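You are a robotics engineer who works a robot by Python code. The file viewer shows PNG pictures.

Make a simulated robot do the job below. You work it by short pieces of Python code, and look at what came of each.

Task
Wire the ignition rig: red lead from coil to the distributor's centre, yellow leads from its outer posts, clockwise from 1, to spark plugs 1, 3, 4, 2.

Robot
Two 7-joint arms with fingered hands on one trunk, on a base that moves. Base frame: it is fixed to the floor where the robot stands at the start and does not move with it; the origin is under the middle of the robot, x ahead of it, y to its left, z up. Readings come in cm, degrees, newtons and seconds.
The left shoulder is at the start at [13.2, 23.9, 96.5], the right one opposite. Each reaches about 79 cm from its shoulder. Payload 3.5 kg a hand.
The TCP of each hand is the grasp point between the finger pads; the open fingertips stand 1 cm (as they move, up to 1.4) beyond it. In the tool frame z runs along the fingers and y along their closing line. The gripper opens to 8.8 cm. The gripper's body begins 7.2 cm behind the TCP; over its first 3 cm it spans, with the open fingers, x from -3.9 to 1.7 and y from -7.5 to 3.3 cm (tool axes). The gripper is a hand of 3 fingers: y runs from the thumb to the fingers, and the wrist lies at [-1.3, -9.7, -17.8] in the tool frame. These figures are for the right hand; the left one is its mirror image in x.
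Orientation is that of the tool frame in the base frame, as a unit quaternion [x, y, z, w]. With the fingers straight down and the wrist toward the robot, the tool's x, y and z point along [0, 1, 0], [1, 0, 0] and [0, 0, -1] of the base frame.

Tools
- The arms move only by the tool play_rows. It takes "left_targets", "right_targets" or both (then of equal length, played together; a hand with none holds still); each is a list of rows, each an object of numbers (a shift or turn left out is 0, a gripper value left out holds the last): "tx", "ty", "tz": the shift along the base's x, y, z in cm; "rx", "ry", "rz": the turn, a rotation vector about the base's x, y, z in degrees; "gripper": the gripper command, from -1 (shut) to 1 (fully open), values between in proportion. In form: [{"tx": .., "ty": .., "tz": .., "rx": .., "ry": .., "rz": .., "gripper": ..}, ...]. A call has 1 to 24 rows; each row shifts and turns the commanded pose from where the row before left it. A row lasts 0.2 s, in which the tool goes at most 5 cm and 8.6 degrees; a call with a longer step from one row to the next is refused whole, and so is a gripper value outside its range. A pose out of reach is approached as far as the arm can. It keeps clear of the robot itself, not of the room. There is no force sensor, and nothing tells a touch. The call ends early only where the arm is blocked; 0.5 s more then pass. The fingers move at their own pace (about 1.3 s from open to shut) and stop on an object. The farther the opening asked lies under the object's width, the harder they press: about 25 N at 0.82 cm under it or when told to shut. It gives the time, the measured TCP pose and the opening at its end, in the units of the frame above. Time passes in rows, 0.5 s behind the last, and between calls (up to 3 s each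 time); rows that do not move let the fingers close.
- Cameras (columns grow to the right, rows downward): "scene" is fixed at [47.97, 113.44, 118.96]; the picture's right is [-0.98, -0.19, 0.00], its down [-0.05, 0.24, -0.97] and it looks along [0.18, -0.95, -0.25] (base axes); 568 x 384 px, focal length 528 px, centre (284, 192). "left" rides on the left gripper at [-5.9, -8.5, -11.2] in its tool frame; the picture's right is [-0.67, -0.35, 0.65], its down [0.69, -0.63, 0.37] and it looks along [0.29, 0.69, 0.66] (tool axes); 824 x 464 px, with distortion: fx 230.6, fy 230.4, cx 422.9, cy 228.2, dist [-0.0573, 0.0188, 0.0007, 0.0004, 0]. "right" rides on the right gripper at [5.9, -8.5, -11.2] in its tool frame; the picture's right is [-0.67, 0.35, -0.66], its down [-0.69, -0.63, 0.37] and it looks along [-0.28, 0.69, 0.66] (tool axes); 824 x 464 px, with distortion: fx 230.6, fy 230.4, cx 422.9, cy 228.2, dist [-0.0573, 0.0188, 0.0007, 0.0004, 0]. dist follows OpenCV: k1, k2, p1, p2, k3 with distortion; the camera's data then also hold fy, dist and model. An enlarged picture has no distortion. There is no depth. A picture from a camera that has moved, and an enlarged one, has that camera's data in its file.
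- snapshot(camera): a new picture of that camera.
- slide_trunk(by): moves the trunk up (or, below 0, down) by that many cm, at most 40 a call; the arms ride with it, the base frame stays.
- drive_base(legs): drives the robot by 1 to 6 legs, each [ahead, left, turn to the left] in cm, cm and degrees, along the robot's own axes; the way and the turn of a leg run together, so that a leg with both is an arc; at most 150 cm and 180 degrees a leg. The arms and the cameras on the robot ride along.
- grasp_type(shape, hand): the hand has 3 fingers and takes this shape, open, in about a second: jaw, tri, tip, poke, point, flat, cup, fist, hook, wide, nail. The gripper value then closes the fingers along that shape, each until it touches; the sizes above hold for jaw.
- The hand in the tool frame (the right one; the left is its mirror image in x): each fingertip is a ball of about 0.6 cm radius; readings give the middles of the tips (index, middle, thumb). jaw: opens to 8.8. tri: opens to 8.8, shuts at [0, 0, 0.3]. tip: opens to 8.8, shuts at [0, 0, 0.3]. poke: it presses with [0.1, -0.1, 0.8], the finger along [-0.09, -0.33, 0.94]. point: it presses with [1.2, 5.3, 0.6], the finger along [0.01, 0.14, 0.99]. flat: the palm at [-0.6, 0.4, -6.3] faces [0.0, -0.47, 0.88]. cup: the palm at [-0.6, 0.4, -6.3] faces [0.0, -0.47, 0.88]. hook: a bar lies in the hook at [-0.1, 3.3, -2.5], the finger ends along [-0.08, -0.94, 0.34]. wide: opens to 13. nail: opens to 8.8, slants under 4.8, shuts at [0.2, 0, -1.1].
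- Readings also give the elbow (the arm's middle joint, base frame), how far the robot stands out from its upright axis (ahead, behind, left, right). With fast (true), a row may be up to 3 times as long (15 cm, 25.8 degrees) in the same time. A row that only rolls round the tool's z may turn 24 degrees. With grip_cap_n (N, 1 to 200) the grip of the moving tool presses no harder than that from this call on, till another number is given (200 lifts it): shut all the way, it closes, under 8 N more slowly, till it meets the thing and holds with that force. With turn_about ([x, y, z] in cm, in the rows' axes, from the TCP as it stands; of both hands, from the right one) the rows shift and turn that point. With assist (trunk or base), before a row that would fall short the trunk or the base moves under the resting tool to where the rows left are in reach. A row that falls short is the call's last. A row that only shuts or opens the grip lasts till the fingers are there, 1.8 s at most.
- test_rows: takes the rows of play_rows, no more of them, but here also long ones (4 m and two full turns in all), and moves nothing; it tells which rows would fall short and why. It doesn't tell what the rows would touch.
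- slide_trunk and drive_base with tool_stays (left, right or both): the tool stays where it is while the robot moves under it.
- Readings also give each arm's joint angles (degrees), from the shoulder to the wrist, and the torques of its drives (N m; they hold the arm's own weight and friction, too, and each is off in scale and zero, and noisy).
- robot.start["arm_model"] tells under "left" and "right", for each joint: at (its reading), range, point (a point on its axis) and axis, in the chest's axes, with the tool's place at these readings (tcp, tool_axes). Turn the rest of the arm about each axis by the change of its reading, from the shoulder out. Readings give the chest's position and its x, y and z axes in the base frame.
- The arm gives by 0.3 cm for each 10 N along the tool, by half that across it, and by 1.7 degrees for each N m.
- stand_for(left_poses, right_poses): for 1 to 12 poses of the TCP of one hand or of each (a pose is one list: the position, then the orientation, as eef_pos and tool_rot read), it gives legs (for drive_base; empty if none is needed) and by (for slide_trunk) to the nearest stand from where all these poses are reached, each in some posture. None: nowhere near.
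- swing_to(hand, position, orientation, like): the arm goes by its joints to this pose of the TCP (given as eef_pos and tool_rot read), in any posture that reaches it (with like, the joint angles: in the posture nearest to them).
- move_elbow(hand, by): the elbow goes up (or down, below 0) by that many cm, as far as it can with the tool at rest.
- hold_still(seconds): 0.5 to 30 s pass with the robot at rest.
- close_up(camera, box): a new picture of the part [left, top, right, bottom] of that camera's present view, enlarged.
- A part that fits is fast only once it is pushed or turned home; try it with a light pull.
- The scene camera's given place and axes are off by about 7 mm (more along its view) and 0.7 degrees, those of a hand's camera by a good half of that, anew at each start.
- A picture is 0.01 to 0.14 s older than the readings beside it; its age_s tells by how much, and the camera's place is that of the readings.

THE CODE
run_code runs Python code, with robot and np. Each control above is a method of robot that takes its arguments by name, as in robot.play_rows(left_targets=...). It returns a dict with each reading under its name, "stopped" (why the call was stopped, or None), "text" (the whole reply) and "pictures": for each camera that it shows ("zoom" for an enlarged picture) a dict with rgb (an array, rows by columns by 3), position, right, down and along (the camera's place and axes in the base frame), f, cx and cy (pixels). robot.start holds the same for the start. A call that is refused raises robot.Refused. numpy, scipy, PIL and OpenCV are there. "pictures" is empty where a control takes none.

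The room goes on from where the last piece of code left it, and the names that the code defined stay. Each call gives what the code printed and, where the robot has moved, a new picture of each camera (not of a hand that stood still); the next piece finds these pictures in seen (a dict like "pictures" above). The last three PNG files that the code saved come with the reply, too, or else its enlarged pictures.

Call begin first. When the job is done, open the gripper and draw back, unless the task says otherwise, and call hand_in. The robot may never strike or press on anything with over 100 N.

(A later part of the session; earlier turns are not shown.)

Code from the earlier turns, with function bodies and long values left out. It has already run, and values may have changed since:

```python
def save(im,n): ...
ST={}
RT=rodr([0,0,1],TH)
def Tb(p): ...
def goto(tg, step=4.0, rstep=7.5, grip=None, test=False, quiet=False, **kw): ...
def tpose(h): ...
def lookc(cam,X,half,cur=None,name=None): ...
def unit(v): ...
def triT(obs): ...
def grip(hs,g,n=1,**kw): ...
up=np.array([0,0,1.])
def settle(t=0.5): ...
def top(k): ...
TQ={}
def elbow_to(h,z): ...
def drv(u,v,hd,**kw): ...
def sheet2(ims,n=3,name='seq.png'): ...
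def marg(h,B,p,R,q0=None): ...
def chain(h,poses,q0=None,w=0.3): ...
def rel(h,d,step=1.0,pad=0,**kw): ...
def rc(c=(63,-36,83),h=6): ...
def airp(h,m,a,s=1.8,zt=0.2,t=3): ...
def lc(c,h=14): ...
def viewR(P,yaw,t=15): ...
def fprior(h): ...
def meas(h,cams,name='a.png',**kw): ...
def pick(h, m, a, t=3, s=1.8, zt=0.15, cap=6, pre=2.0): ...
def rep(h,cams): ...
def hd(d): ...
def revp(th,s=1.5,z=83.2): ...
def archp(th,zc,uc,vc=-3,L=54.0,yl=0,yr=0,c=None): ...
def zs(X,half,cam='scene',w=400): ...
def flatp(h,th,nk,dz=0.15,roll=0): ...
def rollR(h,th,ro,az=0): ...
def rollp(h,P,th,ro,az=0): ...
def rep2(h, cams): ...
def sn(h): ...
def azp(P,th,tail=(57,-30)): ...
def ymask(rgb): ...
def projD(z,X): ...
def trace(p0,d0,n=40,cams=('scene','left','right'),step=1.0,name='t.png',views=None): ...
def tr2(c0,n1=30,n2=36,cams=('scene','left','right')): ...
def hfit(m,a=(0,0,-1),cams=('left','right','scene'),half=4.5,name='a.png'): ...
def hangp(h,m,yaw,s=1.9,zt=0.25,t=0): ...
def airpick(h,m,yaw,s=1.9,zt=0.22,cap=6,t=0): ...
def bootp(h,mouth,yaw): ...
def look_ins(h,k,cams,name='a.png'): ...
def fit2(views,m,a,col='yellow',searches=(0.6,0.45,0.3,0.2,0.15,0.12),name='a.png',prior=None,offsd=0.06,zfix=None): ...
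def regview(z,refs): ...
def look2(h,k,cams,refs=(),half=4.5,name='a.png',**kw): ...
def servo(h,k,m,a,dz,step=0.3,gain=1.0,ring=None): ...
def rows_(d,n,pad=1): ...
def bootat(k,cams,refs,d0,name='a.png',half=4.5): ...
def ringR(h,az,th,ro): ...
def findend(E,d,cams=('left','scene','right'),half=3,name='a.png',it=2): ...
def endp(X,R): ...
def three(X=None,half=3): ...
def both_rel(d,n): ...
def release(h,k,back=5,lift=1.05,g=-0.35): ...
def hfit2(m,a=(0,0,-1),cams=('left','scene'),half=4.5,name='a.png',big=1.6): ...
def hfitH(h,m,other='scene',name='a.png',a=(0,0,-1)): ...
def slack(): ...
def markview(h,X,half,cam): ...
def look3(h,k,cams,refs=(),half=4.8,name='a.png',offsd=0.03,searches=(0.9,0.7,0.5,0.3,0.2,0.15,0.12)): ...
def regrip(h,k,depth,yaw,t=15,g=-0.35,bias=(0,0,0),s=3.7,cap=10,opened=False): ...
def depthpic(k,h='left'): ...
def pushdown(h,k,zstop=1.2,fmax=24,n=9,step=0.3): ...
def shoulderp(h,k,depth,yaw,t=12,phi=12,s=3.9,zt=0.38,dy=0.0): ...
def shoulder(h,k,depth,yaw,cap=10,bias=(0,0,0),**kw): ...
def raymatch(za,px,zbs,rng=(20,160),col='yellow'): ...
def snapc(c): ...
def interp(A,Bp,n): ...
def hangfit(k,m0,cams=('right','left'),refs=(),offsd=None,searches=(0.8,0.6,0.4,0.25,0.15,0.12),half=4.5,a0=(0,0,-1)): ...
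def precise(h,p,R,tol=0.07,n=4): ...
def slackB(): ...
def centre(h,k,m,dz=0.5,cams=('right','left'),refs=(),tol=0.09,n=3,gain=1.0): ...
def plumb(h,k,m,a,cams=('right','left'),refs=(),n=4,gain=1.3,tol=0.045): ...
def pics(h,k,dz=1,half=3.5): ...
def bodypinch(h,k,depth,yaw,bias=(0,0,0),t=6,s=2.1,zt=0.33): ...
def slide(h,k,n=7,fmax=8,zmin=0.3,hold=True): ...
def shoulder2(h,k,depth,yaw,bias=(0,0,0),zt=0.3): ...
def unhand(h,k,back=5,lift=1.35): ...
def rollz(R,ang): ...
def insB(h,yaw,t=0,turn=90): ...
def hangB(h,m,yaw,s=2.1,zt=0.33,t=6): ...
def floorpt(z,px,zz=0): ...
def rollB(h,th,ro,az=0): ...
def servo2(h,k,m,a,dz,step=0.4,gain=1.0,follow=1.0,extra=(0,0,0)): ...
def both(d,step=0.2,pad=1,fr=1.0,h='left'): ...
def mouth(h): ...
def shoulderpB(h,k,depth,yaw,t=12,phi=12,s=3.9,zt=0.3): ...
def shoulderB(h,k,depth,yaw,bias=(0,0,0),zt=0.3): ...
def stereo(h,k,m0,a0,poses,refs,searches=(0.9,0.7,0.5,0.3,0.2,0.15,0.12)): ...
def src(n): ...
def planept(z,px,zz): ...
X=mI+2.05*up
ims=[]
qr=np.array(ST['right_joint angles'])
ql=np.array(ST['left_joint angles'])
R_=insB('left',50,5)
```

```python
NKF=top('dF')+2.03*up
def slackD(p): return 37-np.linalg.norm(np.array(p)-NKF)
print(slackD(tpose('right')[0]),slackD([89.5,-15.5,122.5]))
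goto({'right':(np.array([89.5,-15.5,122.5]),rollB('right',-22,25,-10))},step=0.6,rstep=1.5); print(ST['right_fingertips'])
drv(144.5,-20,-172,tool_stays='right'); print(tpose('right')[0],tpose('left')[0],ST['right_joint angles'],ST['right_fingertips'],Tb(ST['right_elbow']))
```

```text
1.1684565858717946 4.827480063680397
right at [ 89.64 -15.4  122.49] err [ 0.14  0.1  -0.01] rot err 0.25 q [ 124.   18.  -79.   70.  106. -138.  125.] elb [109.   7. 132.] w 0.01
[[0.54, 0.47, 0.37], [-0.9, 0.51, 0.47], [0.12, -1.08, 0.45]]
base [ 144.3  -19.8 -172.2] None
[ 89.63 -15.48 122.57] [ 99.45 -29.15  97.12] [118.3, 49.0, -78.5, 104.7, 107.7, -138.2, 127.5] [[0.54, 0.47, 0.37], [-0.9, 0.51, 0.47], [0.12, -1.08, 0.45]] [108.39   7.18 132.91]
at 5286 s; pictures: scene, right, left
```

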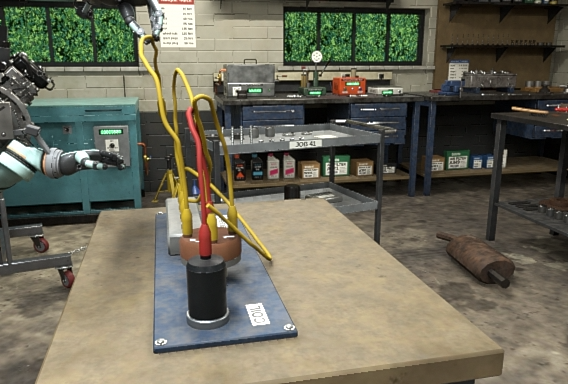

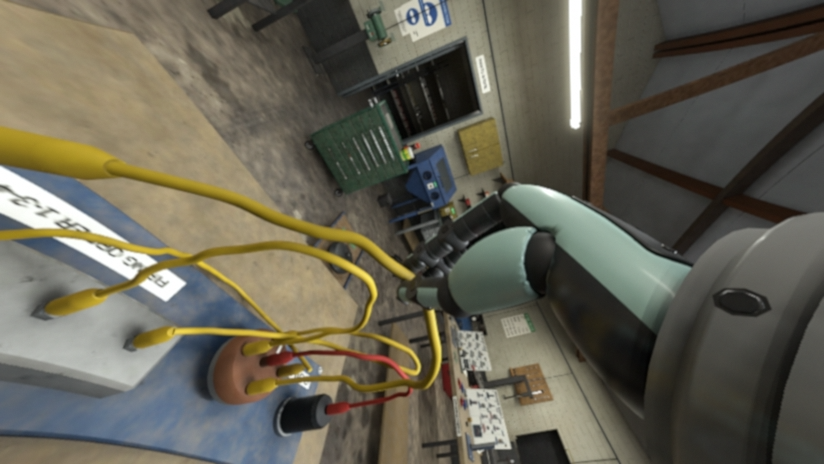

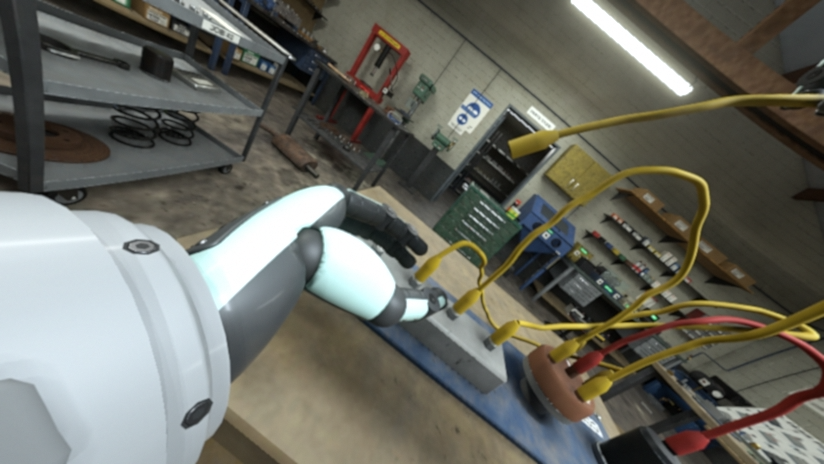

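```python
elbow_to('right',126)
RL=insB('left',50,5)
goto({'left':(top('p4')+3*up-10*RL[:,2]*[1,1,0],RL)},step=1.5,rstep=4)
Q=[(np.array([90,-19.5,117.]),rollB('right',-33,25,-18)),(np.array([89.6,-23,112.5]),rollB('right',-45,25,-22))]
chain('right',Q); print([slackD(q_[0]) for q_ in Q])
goto({'right':Q[0]},step=0.6,rstep=1.5); print(ST['right_fingertips'])
goto({'right':Q[1]},test=True)
```

```text
elbow None [105.94   6.28 127.69] [106.1, 44.9, -62.0, 104.4, 115.8, -162.3, 138.4]
left at [ 93.06 -40.12  93.58] err [-0.01 -0.12 -0.23] rot err 0.39 q [ 12.  23. -24. 112. -19. -36. 146.] elb [139. -56.  89.] w 2.72
[ 90. -20. 117.] [138, 29, -113, 92, 117, -118, 126] 0.0 m 32
[ 90. -23. 112.] [132, 13, -117, 74, 124, -124, 120] 0.0 m 30
[np.float64(6.777052704425589), np.float64(7.219510816707633)]
right at [ 90.08 -19.34 116.99] err [ 0.08  0.16 -0.01] rot err 0.26 q [ 124.   33.  -95.   93.  118. -143.  137.] elb [108.  -1. 134.] w 0.01
[[0.54, 0.47, 0.37], [-0.9, 0.51, 0.47], [0.12, -1.08, 0.45]]
every row is in reach
right fingertips at the last pose, as now bent (base frame): [[90.7, 14.2, 111.9], [90.7, 15.4, 112.9], [92.2, 15.1, 111.8]]
at 5294 s; pictures: scene, right, left
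```

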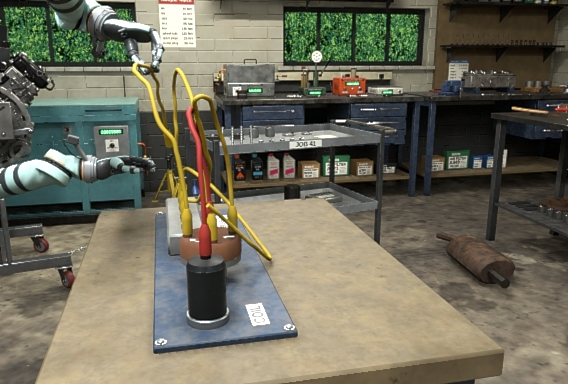

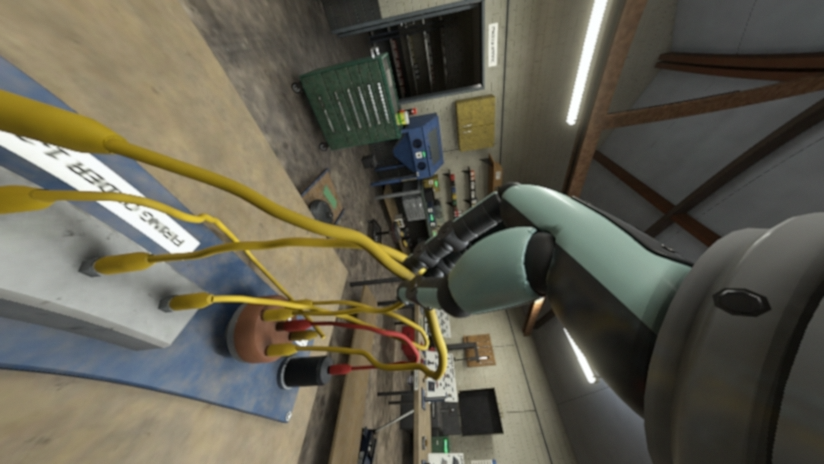

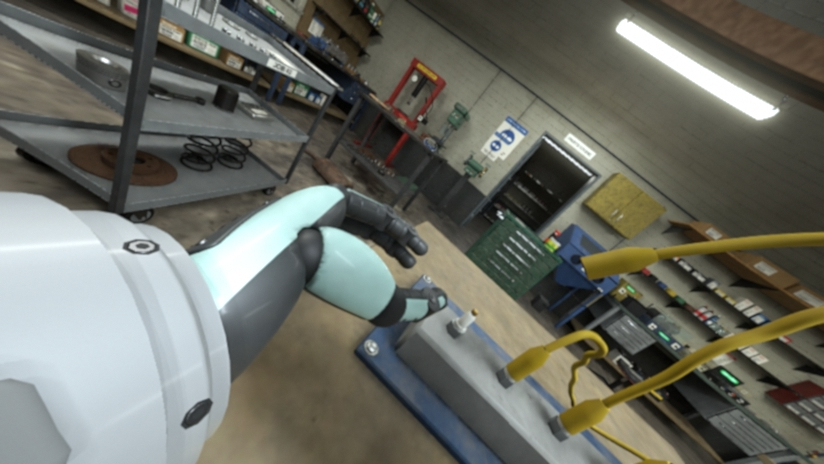

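```python
goto({'right':Q[1]},step=0.6,rstep=1.5); print(ST['right_fingertips']); robot.hold_still(seconds=3)
zl=snapc('left'); zr=snapc('right'); save(np.vstack([zl['rgb'],zr['rgb']]),'b.png')
```

```text
right at [ 89.66 -23.06 112.57] err [ 0.06 -0.06  0.07] rot err 0.06 q [ 126.   16. -106.   75.  123. -140.  128.] elb [110. -10. 131.] w 0.01
[[0.54, 0.47, 0.37], [-0.9, 0.51, 0.47], [0.12, -1.08, 0.45]]
at 5301 s; pictures: scene, right, b.png
```

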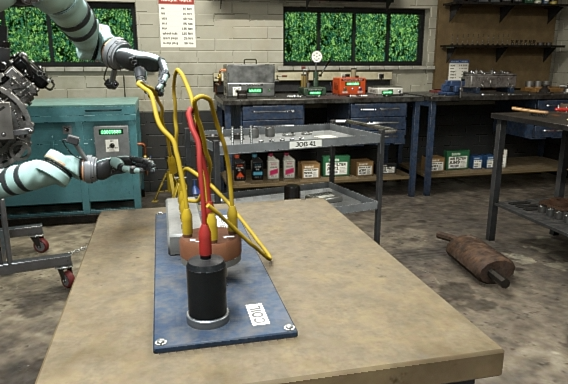

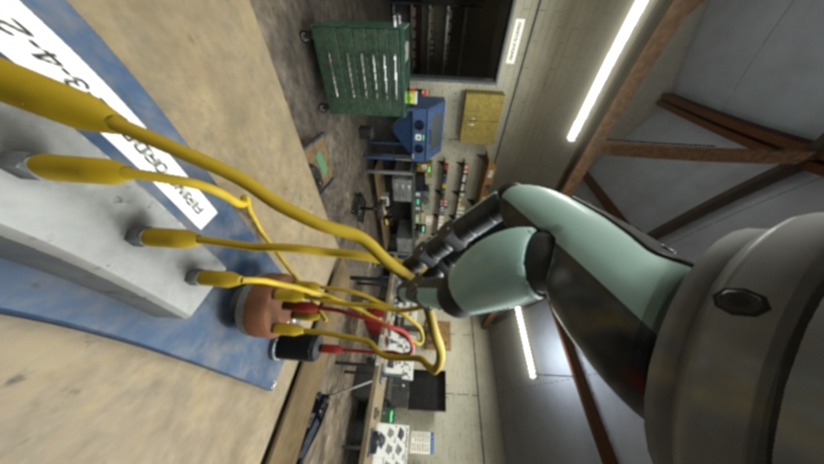

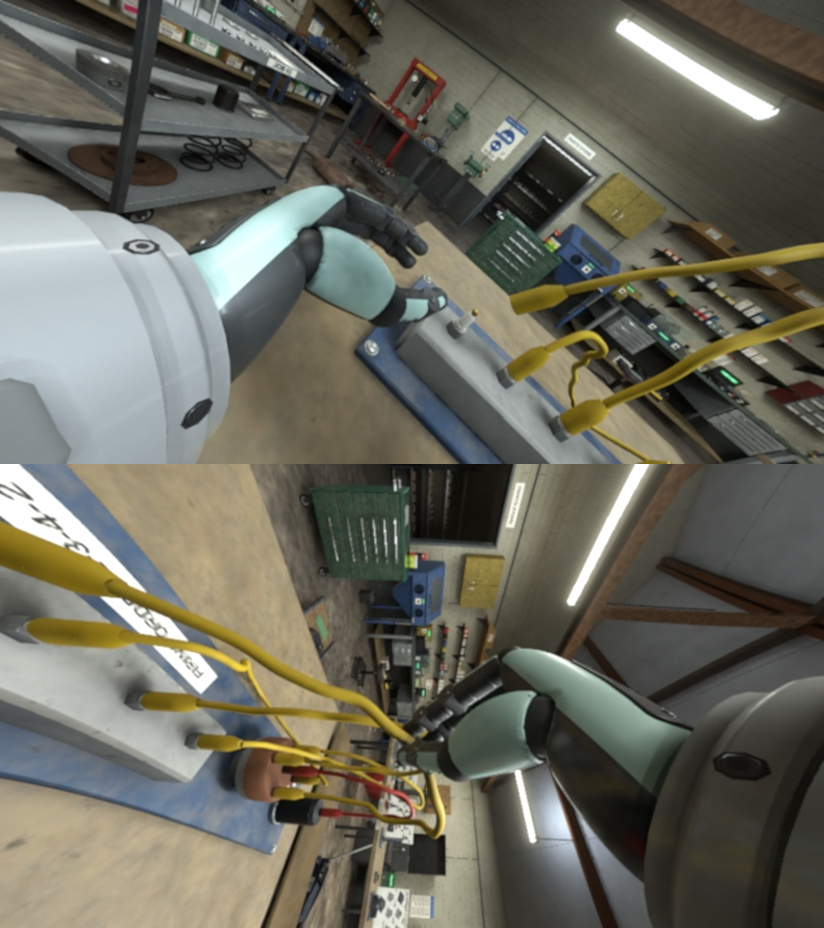

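```python
nk,e=triT([(zl,(567,290)),(zr,(115,122))]); print(nk,e,nk-top('p4'))
RA=insB('left',50,5); RB=insB('left',20,5)
PA=(top('p4')+3*up-10*RA[:,2]*[1,1,0],RA); PB=(top('p4')+np.array([0.5,-10,3.]),RB)
chain('left',[PB]); print('cams',PA[0]+RA@[-5.9,-8.5,-11.2],PB[0]+RB@[-5.9,-8.5,-11.2])
a0=unit([-0.1,-0.35,-0.93])
mS,aS=stereo('left','p4',nk+4.23*a0,a0,[PA,PB],('p4',)); print(mS-tpose('right')[0])
```

```text
[ 87.6  -30.94  98.36] [0.15 0.15] [2.16 2.66 7.55]
[ 86. -44.  94.] [54, 56, -70, 82, 59, 23, 89] 0.0 m 62
cams [106.69 -40.33 100.67] [ 97.57 -50.69 100.67]
    left [('p4', [0.04, 0.07, -0.03])]
    left [('p4', [0.19, 0.14, 0.01])]
   fit n [77, 34] med 0.010 off [[0.01, -0.0], [-0.04, 0.0]]
mouth-top [1.55 1.19 3.63] axis [-0.12 -0.35 -0.93]
[ -2.7   -9.3  -18.16]
at 5304 s; pictures: scene, left, a.png
```

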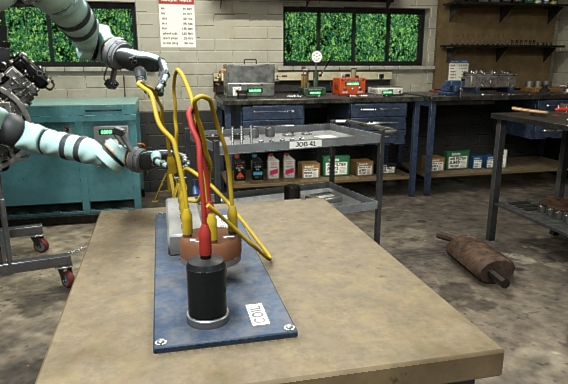

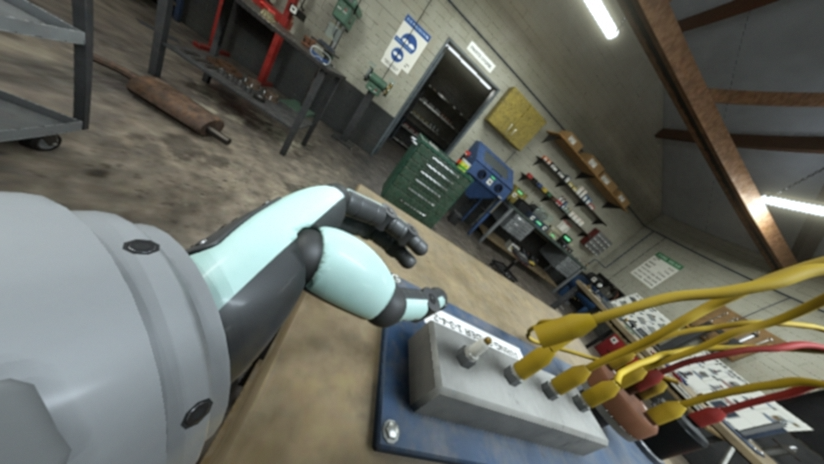

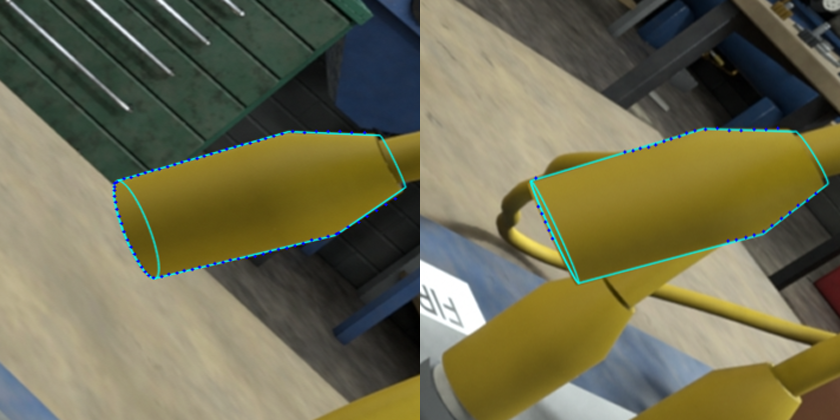

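```python
q_=(np.array([87.8,-25.6,111.0]),rollB('right',-53,25,-22)); chain('right',[q_]); print(slackD(q_[0]))
goto({'right':q_},test=True)
goto({'right':q_},step=0.4,rstep=1.2); print(ST['right_fingertips']); robot.hold_still(seconds=3)
a0=unit([-0.1,-0.29,-0.95])
mS,aS=stereo('left','p4',top('p4')+1.3*up,a0,[PA,PB],('p4',)); print(mS-tpose('right')[0])
```

```text
[ 88. -26. 111.] [124, 4, -114, 56, 121, -132, 111] 0.0 m 27
6.074505532422087
every row is in reach
right fingertips at the last pose, as now bent (base frame): [[90.0, 11.3, 110.3], [89.9, 12.3, 111.4], [91.4, 12.2, 110.2]]
right at [ 87.71 -25.47 110.68] err [-0.09  0.13 -0.32] rot err 0.32 q [ 120.    7. -105.   58.  118. -142.  117.] elb [110. -14. 127.] w 0.01
[[0.54, 0.47, 0.37], [-0.9, 0.51, 0.47], [0.12, -1.08, 0.45]]
    left [('p4', [0.18, 0.09, -0.06])]
    left [('p4', [0.1, 0.16, -0.1])]
   fit n [71, 79] med 0.015 off [[0.04, 0.11], [-0.03, -0.04]]
mouth-top [0.07 0.09 1.13] axis [-0.1  -0.29 -0.95]
[ -2.24  -8.03 -18.86]
at 5313 s; pictures: scene, right, left, a.png
```

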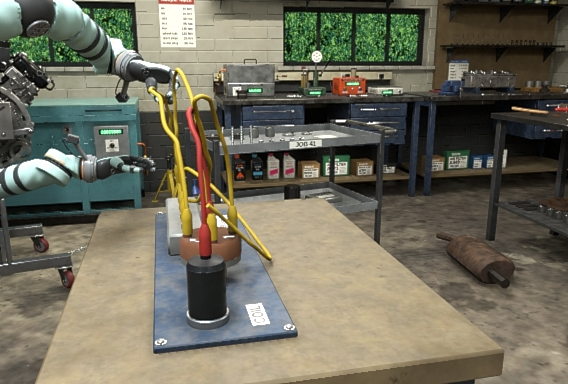

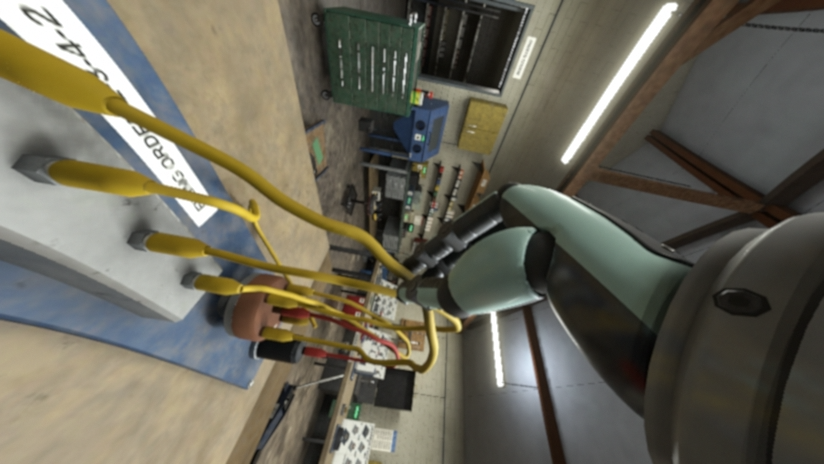

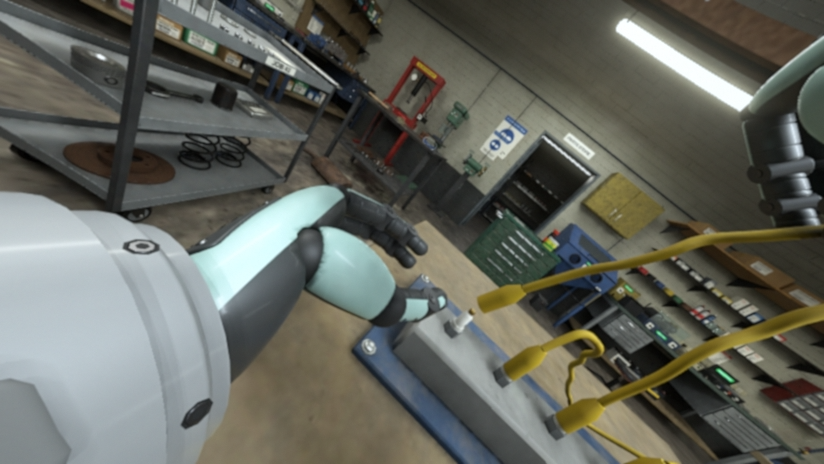

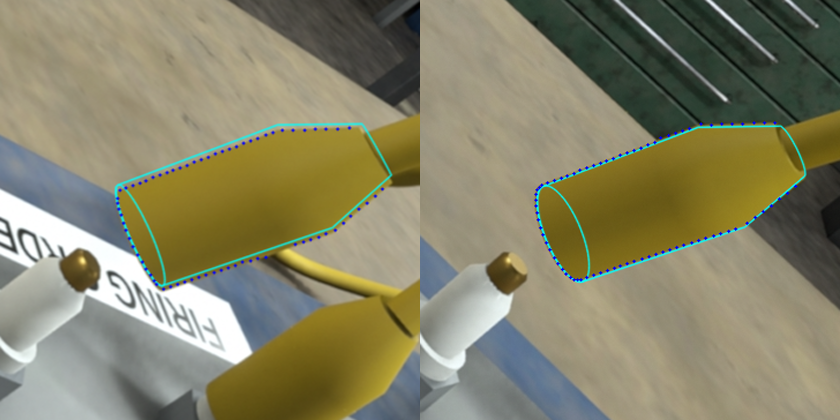

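```python
rel('right',[-0.07,-0.09,-0.65],step=0.15,pad=2); robot.hold_still(seconds=3)
mS,aS=stereo('left','p4',top('p4')+0.5*up,aS,[PA,PB],('p4',)); print(mS-tpose('right')[0],tpose('right')[0])
```

```text
left []
    left [('p4', [0.24, 0.17, -0.01])]
   fit n [74, 68] med 0.010 off [[-0.08, 0.04], [0.01, -0.11]]
mouth-top [-0.09  0.22  0.3 ] axis [-0.1  -0.29 -0.95]
[ -2.28  -7.69 -19.  ] [ 87.63 -25.68 110.12]
at 5321 s; pictures: scene, right, left, a.png
```

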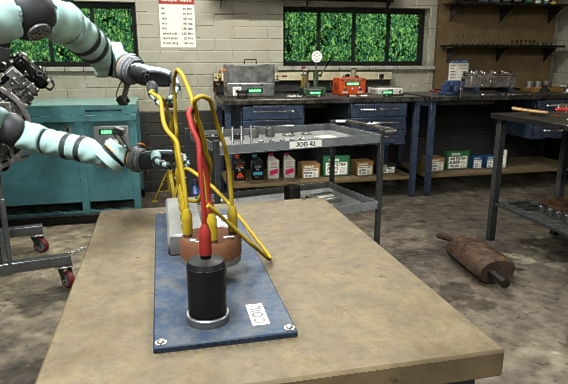

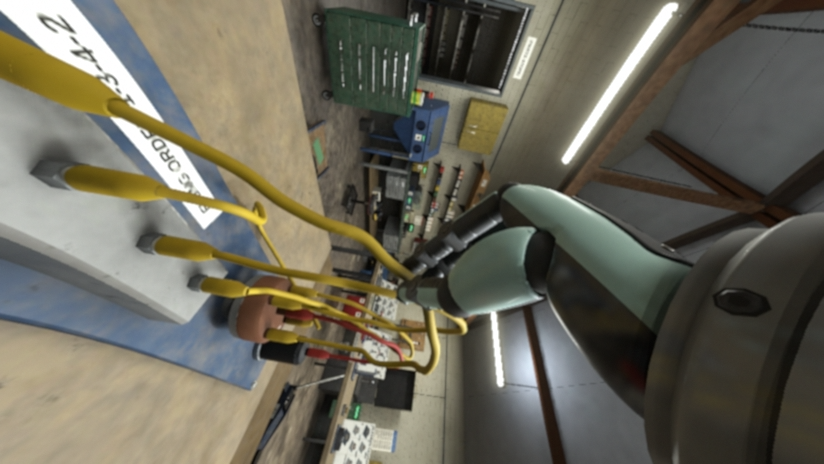

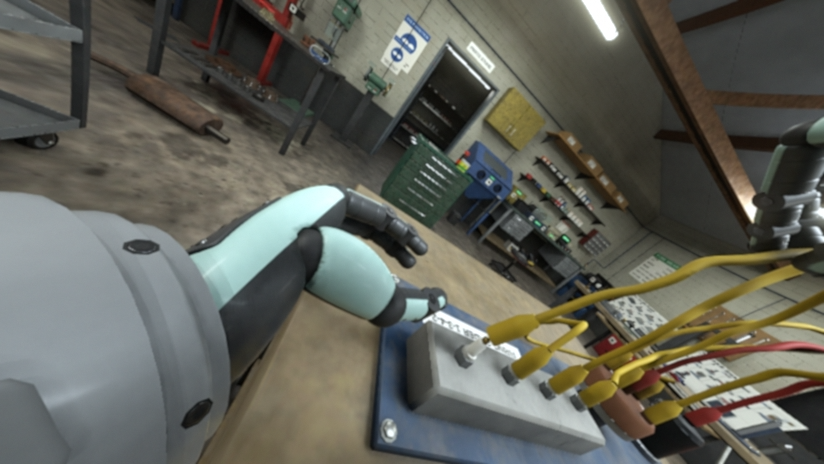

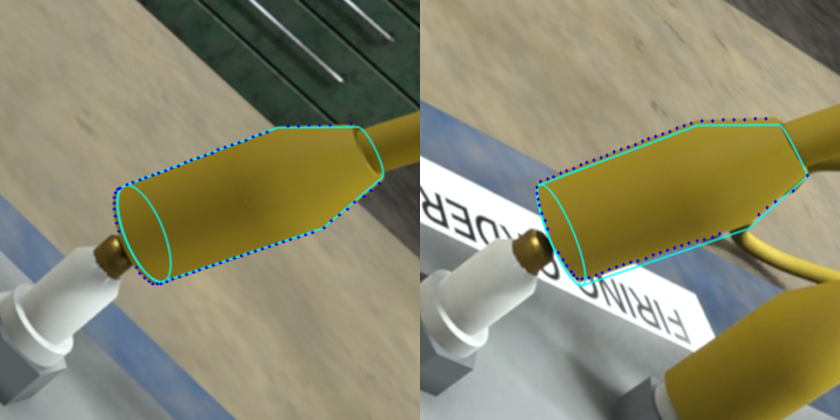

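```python
rel('right',[0.03,-0.12,0],step=0.1,pad=3)
rel('right',[-0.05,-0.2,-1.35],step=0.13,pad=2); robot.hold_still(seconds=1.5)
def stereo2(h,k,m0,a0,poses,offs,searches=(0.9,0.7,0.5,0.3,0.2,0.15,0.12)):
    idx=[0,1] if np.linalg.norm(tpose(h)[0]-poses[0][0])<np.linalg.norm(tpose(h)[0]-poses[1][0]) else [1,0]
    vs=[]
    for i in idx:
        goto({h:poses[i]},step=2,rstep=6,quiet=True); settle(); z=dict(lookc(h,np.array(m0)+1.2*up,4.5)); z['position']=z['position']-RT@np.array(offs[i]); vs.append(z)
    m,a=fit2(vs,np.array(m0,float),unit(a0),searches=searches,offsd=0.03); print('mouth-top',np.round(m-top(k),2),'axis',np.round(a,3)); return m,a
OFF=[(0.07,0.12,-0.06),(0.2,0.13,-0.02)]
mS,aS=stereo2('left','p4',top('p4')+[0,0,-0.8],aS,[PA,PB],OFF); print(tpose('right')[0])
```

```text
fit n [75, 80] med 0.010 off [[0.02, 0.04], [-0.01, -0.02]]
mouth-top [-0.14  0.11 -1.01] axis [-0.07 -0.22 -0.97]
[ 87.63 -25.99 108.8 ]
at 5329 s; pictures: scene, right, left, a.png
```

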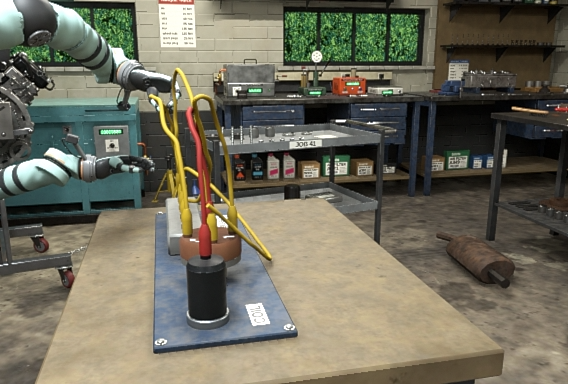

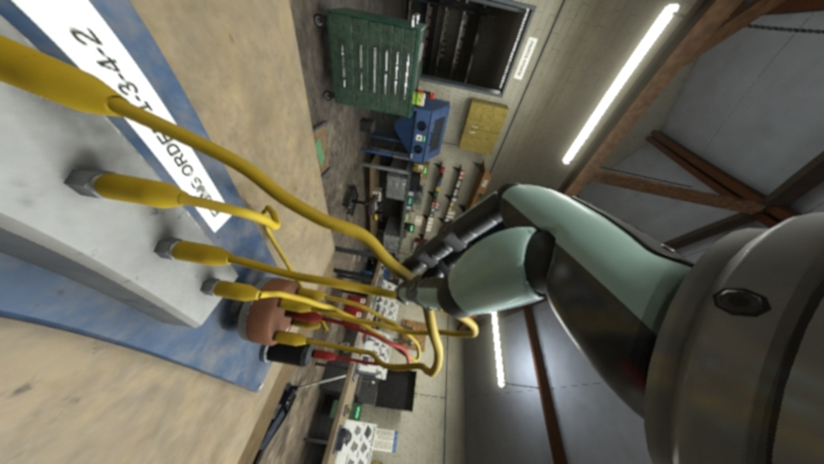

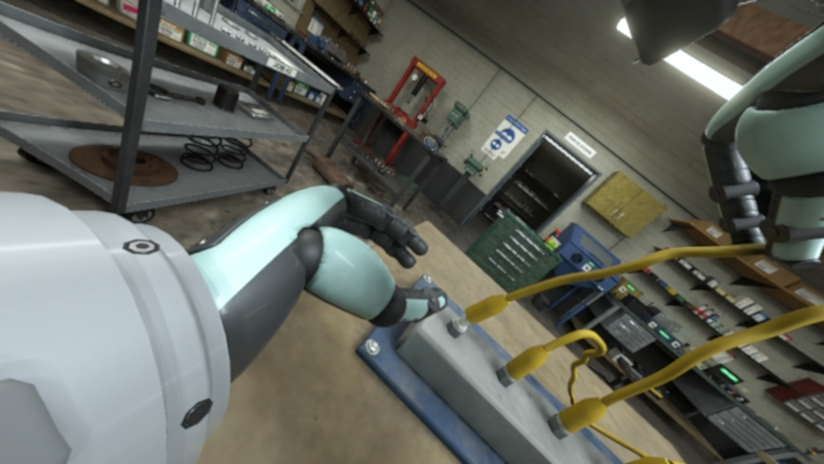

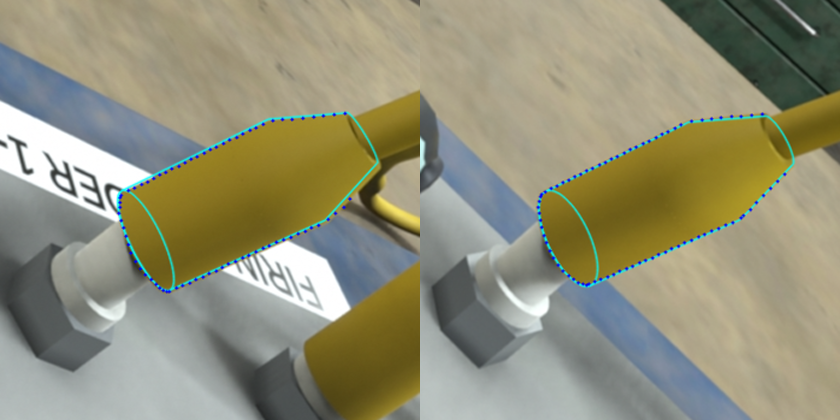

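```python
d=np.r_[1.3*4.23*aS[:2],0.15]; print(d)
rel('right',d,step=0.15,pad=4); robot.hold_still(seconds=1)
mS,aS=stereo2('left','p4',top('p4')+[0,0,-1.0],unit([aS[0]*0.4,aS[1]*0.4,-1]),[PA,PB],OFF); print(tpose('right')[0],slackD(tpose('right')[0]),ST['right_fingertips'])
```

```text
[-0.36 -1.2   0.15]
   fit n [82, 82] med 0.010 off [[-0.0, -0.03], [0.02, 0.07]]
mouth-top [-0.08  0.08 -0.81] axis [ 0.01  0.07 -1.  ]
[ 87.14 -27.13 108.94] 5.768543688239809 [[0.54, 0.47, 0.37], [-0.9, 0.51, 0.47], [0.12, -1.08, 0.45]]
at 5337 s; pictures: scene, right, left, a.png
```

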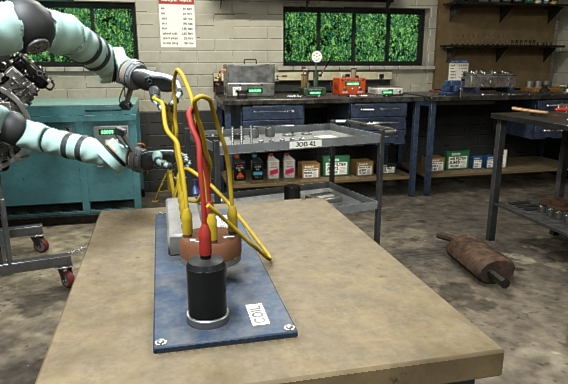

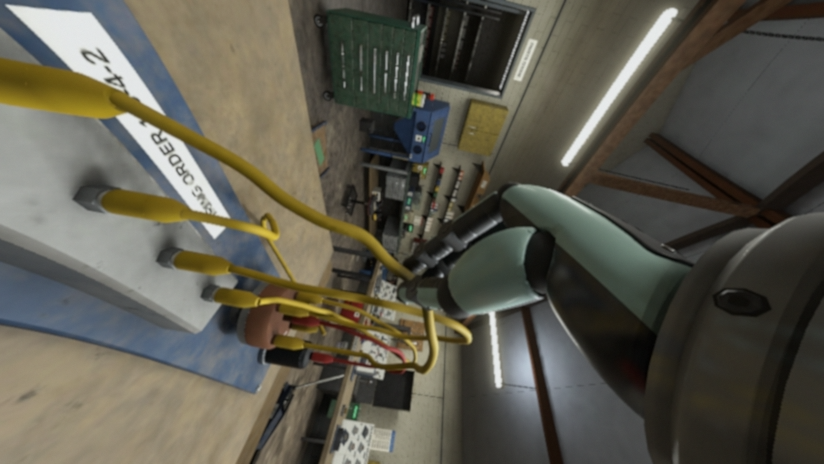

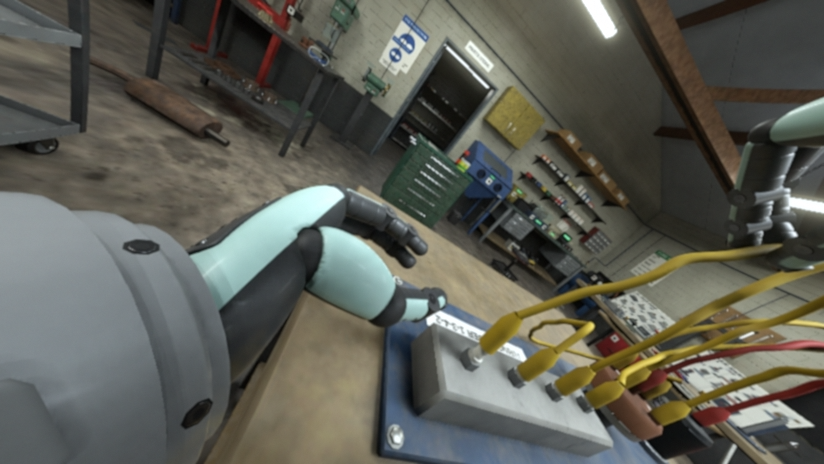

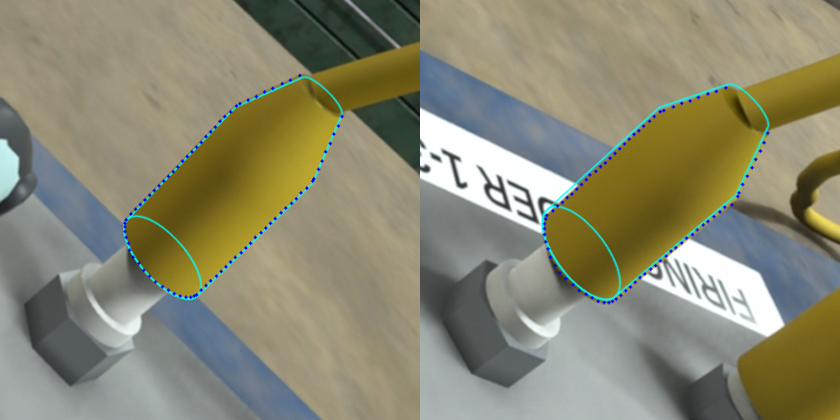

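```python
rel('right',[0.04,0.27,-0.03],step=0.1,pad=2)
goto({'left':PA},step=2,rstep=6,quiet=True)
mI=top('p4')+[0.05,0.1,-0.85]
pI,RI=hangB('left',mI,48,s=2.05,zt=0.33,t=5)
goto({'left':(pI-4.5*RI[:,2]*[1,1,0],RI)},step=1,rstep=3); settle(1)
vs=[lookc('left',mI+1.5*up,4.5),lookc('right',mI+3*up,4.5)]
m_,a_=fit2(vs[:1],mI,np.array([0,0,-1.]),searches=(0.5,0.3,0.2,0.15,0.12),name='b.png'); print(m_-top('p4'),a_)
ims=[]; markview('left',mI,3,'left'); markview('left',mI+2*up,3,'left'); markview('left',mI+2*up,3,'scene'); sheet2(ims,3)
```

```text
left at [ 89.06 -36.97  91.98] err [-0.   -0.25 -0.06] rot err 0.19 q [ 17.  14. -23. 102. -20. -29. 138.] elb [136. -52.  88.] w 2.73
   fit n [66] med 0.005 off [[0.0, 0.0]]
[ 0.13  0.02 -0.87] [ 0.03  0.01 -1.  ]
at 5343 s; pictures: scene, right, left, b.png, seq.png
```

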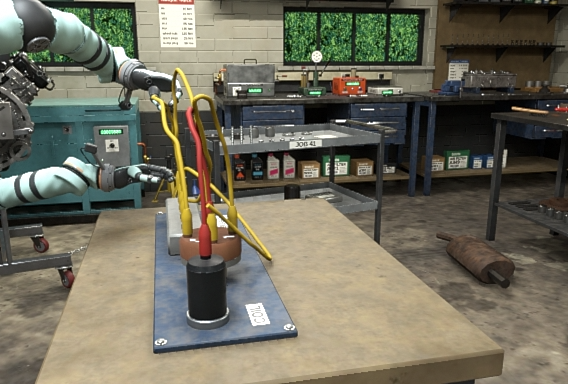

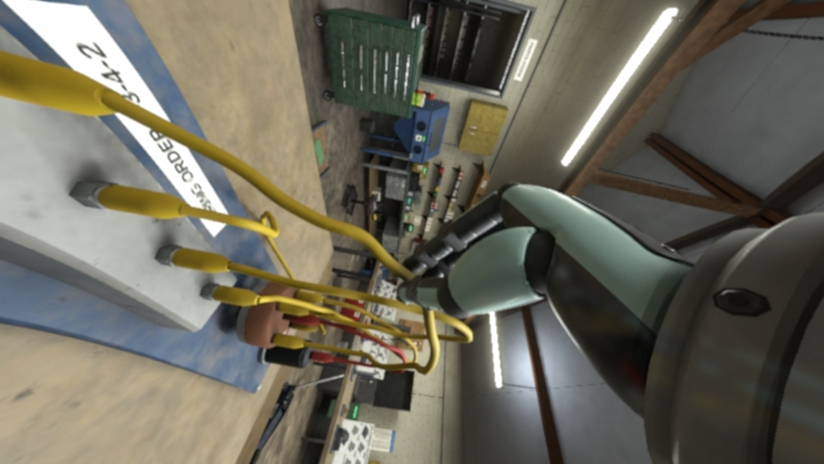

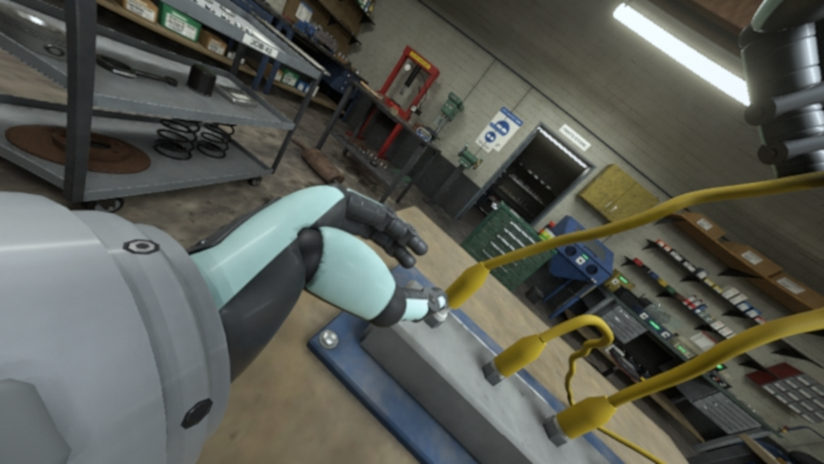

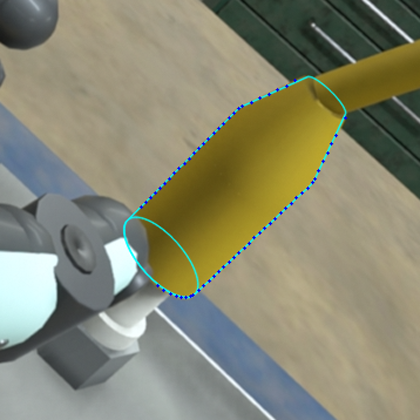

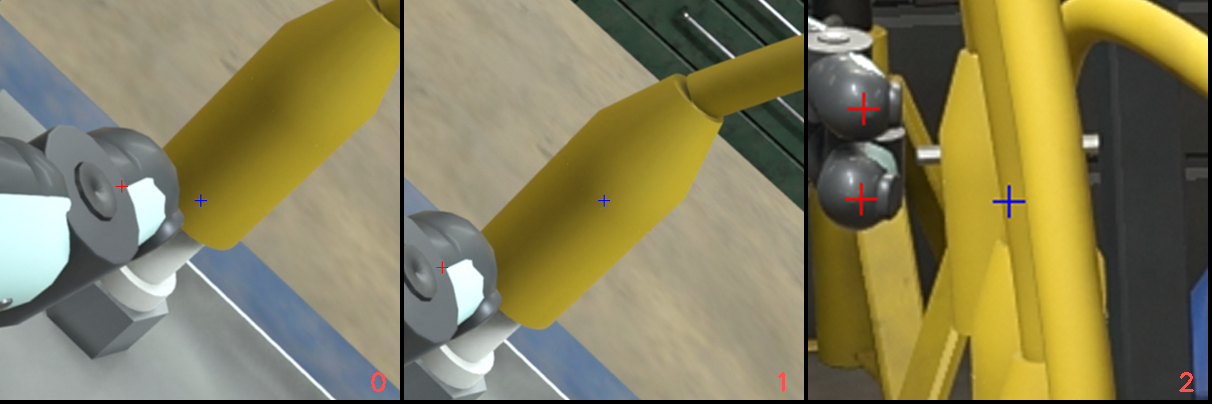

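```python
mI=top('p4')+[0.06,0.04,-0.87]
pI,RI=hangB('left',mI,48,s=2.05,zt=0.33,t=5)
goto({'left':(pI-0.8*RI[:,2]*[1,1,0],RI)},step=0.5,rstep=3,quiet=True); settle()
precise('left',pI,RI)
ims=[]; X=mI+2.05*up
markview('left',X,3,'left'); markview('left',X,3,'scene')
grip('left',-0.55,1,grip_cap_n=6); grip('left',-1,3); settle()
TQ['left']=np.array(ST['left_joint torques'])
print(ST['left_gripper_width'],ST['left_fingertips'],np.round(tpose('left')[0]-top('p4'),2))
markview('left',X,3,'left'); markview('left',X,3,'scene'); sheet2(ims,4)
```

```text
err [-0.04 -0.31  0.05]
1.35 [[-0.47, 1.18, 0.33], [0.87, 1.21, 0.37], [0.03, -1.34, 0.25]] [ 0.28 -0.49  1.27]
at 5353 s; pictures: scene, left, seq.png
```

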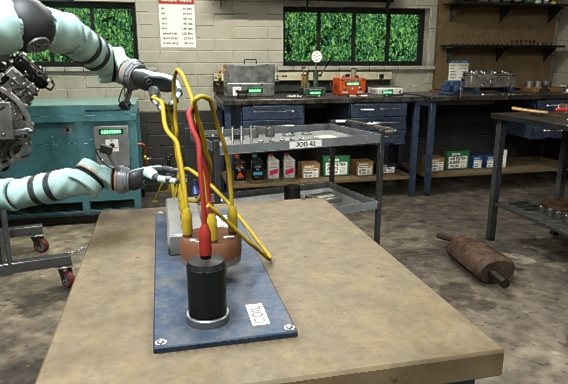

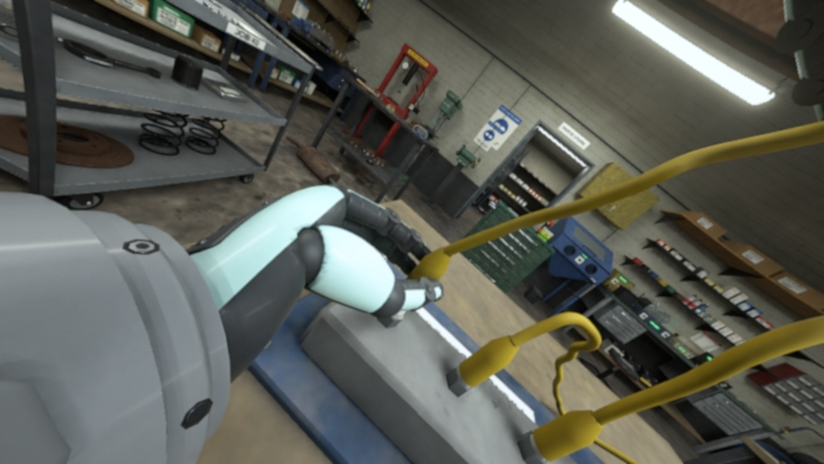

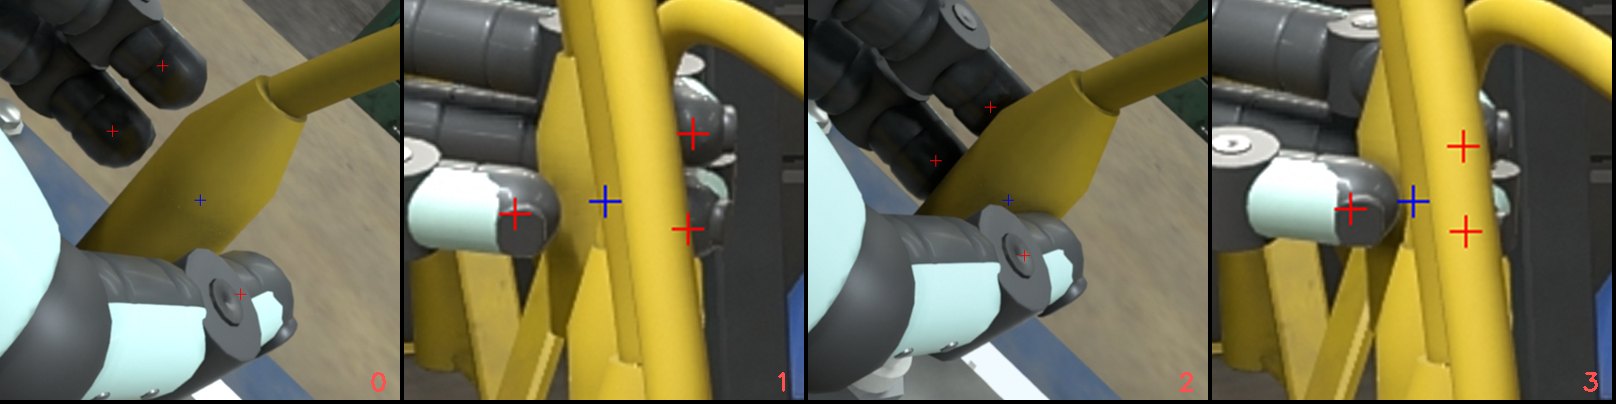

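```python
grip('left',-0.6,1); grip('left',-0.42,2); settle()
for i in range(6):
    e=pI-tpose('left')[0]; print(np.round(-e,2))
    if np.abs(e).max()<0.09: break
    rel('left',0.45*e,step=0.1,pad=3)
ims=[]; markview('left',X,3,'left'); markview('left',X,3,'scene'); sheet2(ims,2); print(ST['left_joint angles'])
```

```text
[-0.04 -0.3   0.05]
[ 0.04  0.02 -0.02]
[23.2, 8.4, -22.6, 92.9, -23.9, -28.7, 138.4]
at 5357 s; pictures: scene, left, seq.png
```

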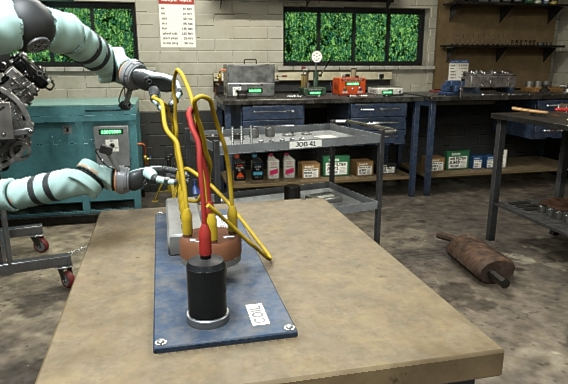

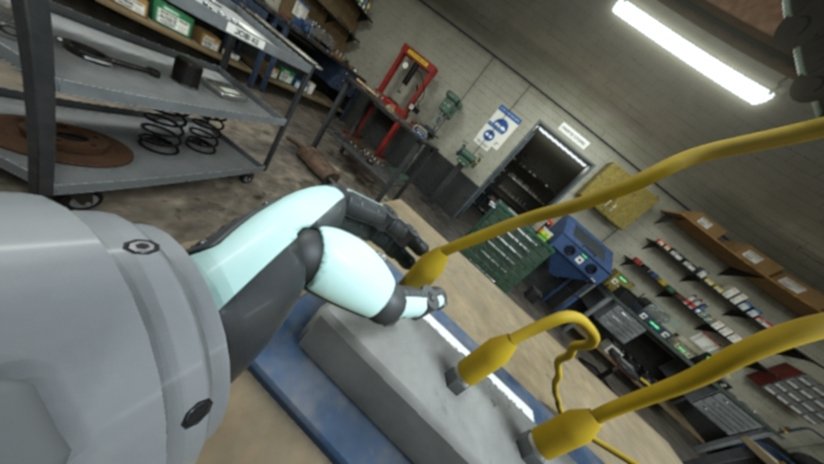

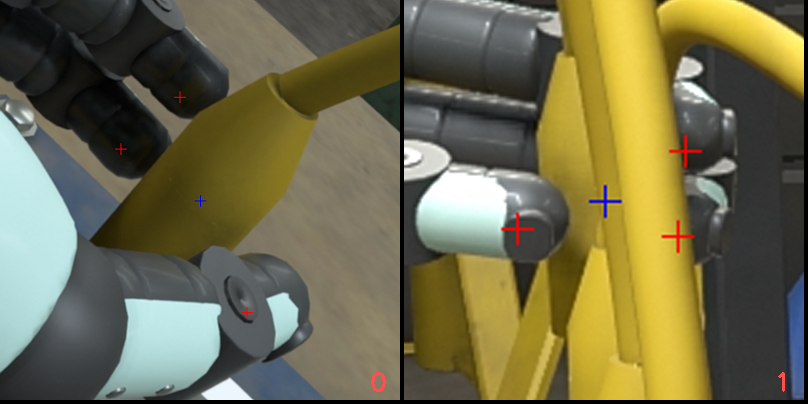

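```python
grip('left',-0.55,1,grip_cap_n=6); grip('left',-1,3); settle()
TQ['left']=np.array(ST['left_joint torques'])
print(ST['left_gripper_width'],ST['left_fingertips'],np.round(tpose('left')[0]-top('p4'),2))
ims=[]; markview('left',X,3,'left'); markview('left',X,3,'scene')
slide('left','p4',n=6,fmax=7,zmin=0.33)
markview('left',X,3,'left'); markview('left',X,3,'scene'); sheet2(ims,4)
```

```text
1.29 [[-0.5, 1.29, 0.28], [0.92, 1.21, 0.25], [0.04, -1.39, 0.23]] [ 0.35 -0.16  1.2 ]
[ 0.29 -0.26  1.29] [ 0.3  1.6 -0.2] [[-0.5, 1.29, 0.28], [0.9, 1.29, 0.38], [-0.01, -1.37, 0.06]]
[ 0.31 -0.19  1.1 ] [ 1.6  1.7 -3.7] [[-0.5, 1.29, 0.28], [0.9, 1.29, 0.38], [-0.01, -1.37, 0.06]]
[ 0.24 -0.24  0.83] [ 0.8  1.6 -5.1] [[-0.5, 1.29, 0.28], [0.9, 1.29, 0.38], [-0.13, -1.21, 0.2]]
[ 0.42 -0.2   0.62] [ 1.9  2.1 -3.1] [[-0.5, 1.29, 0.28], [0.9, 1.29, 0.38], [-0.02, -1.32, 0.25]]
[ 0.39 -0.15  0.58] [ 0.5  1.7 -4.1] [[-0.5, 1.29, 0.28], [0.9, 1.29, 0.38], [-0.02, -1.32, 0.25]]
[ 0.42 -0.13  0.42] [ 2.2  1.3 -6.8] [[-0.5, 1.29, 0.28], [0.9, 1.29, 0.38], [-0.13, -1.35, 0.14]]
at 5365 s; pictures: scene, right, left, seq.png
```

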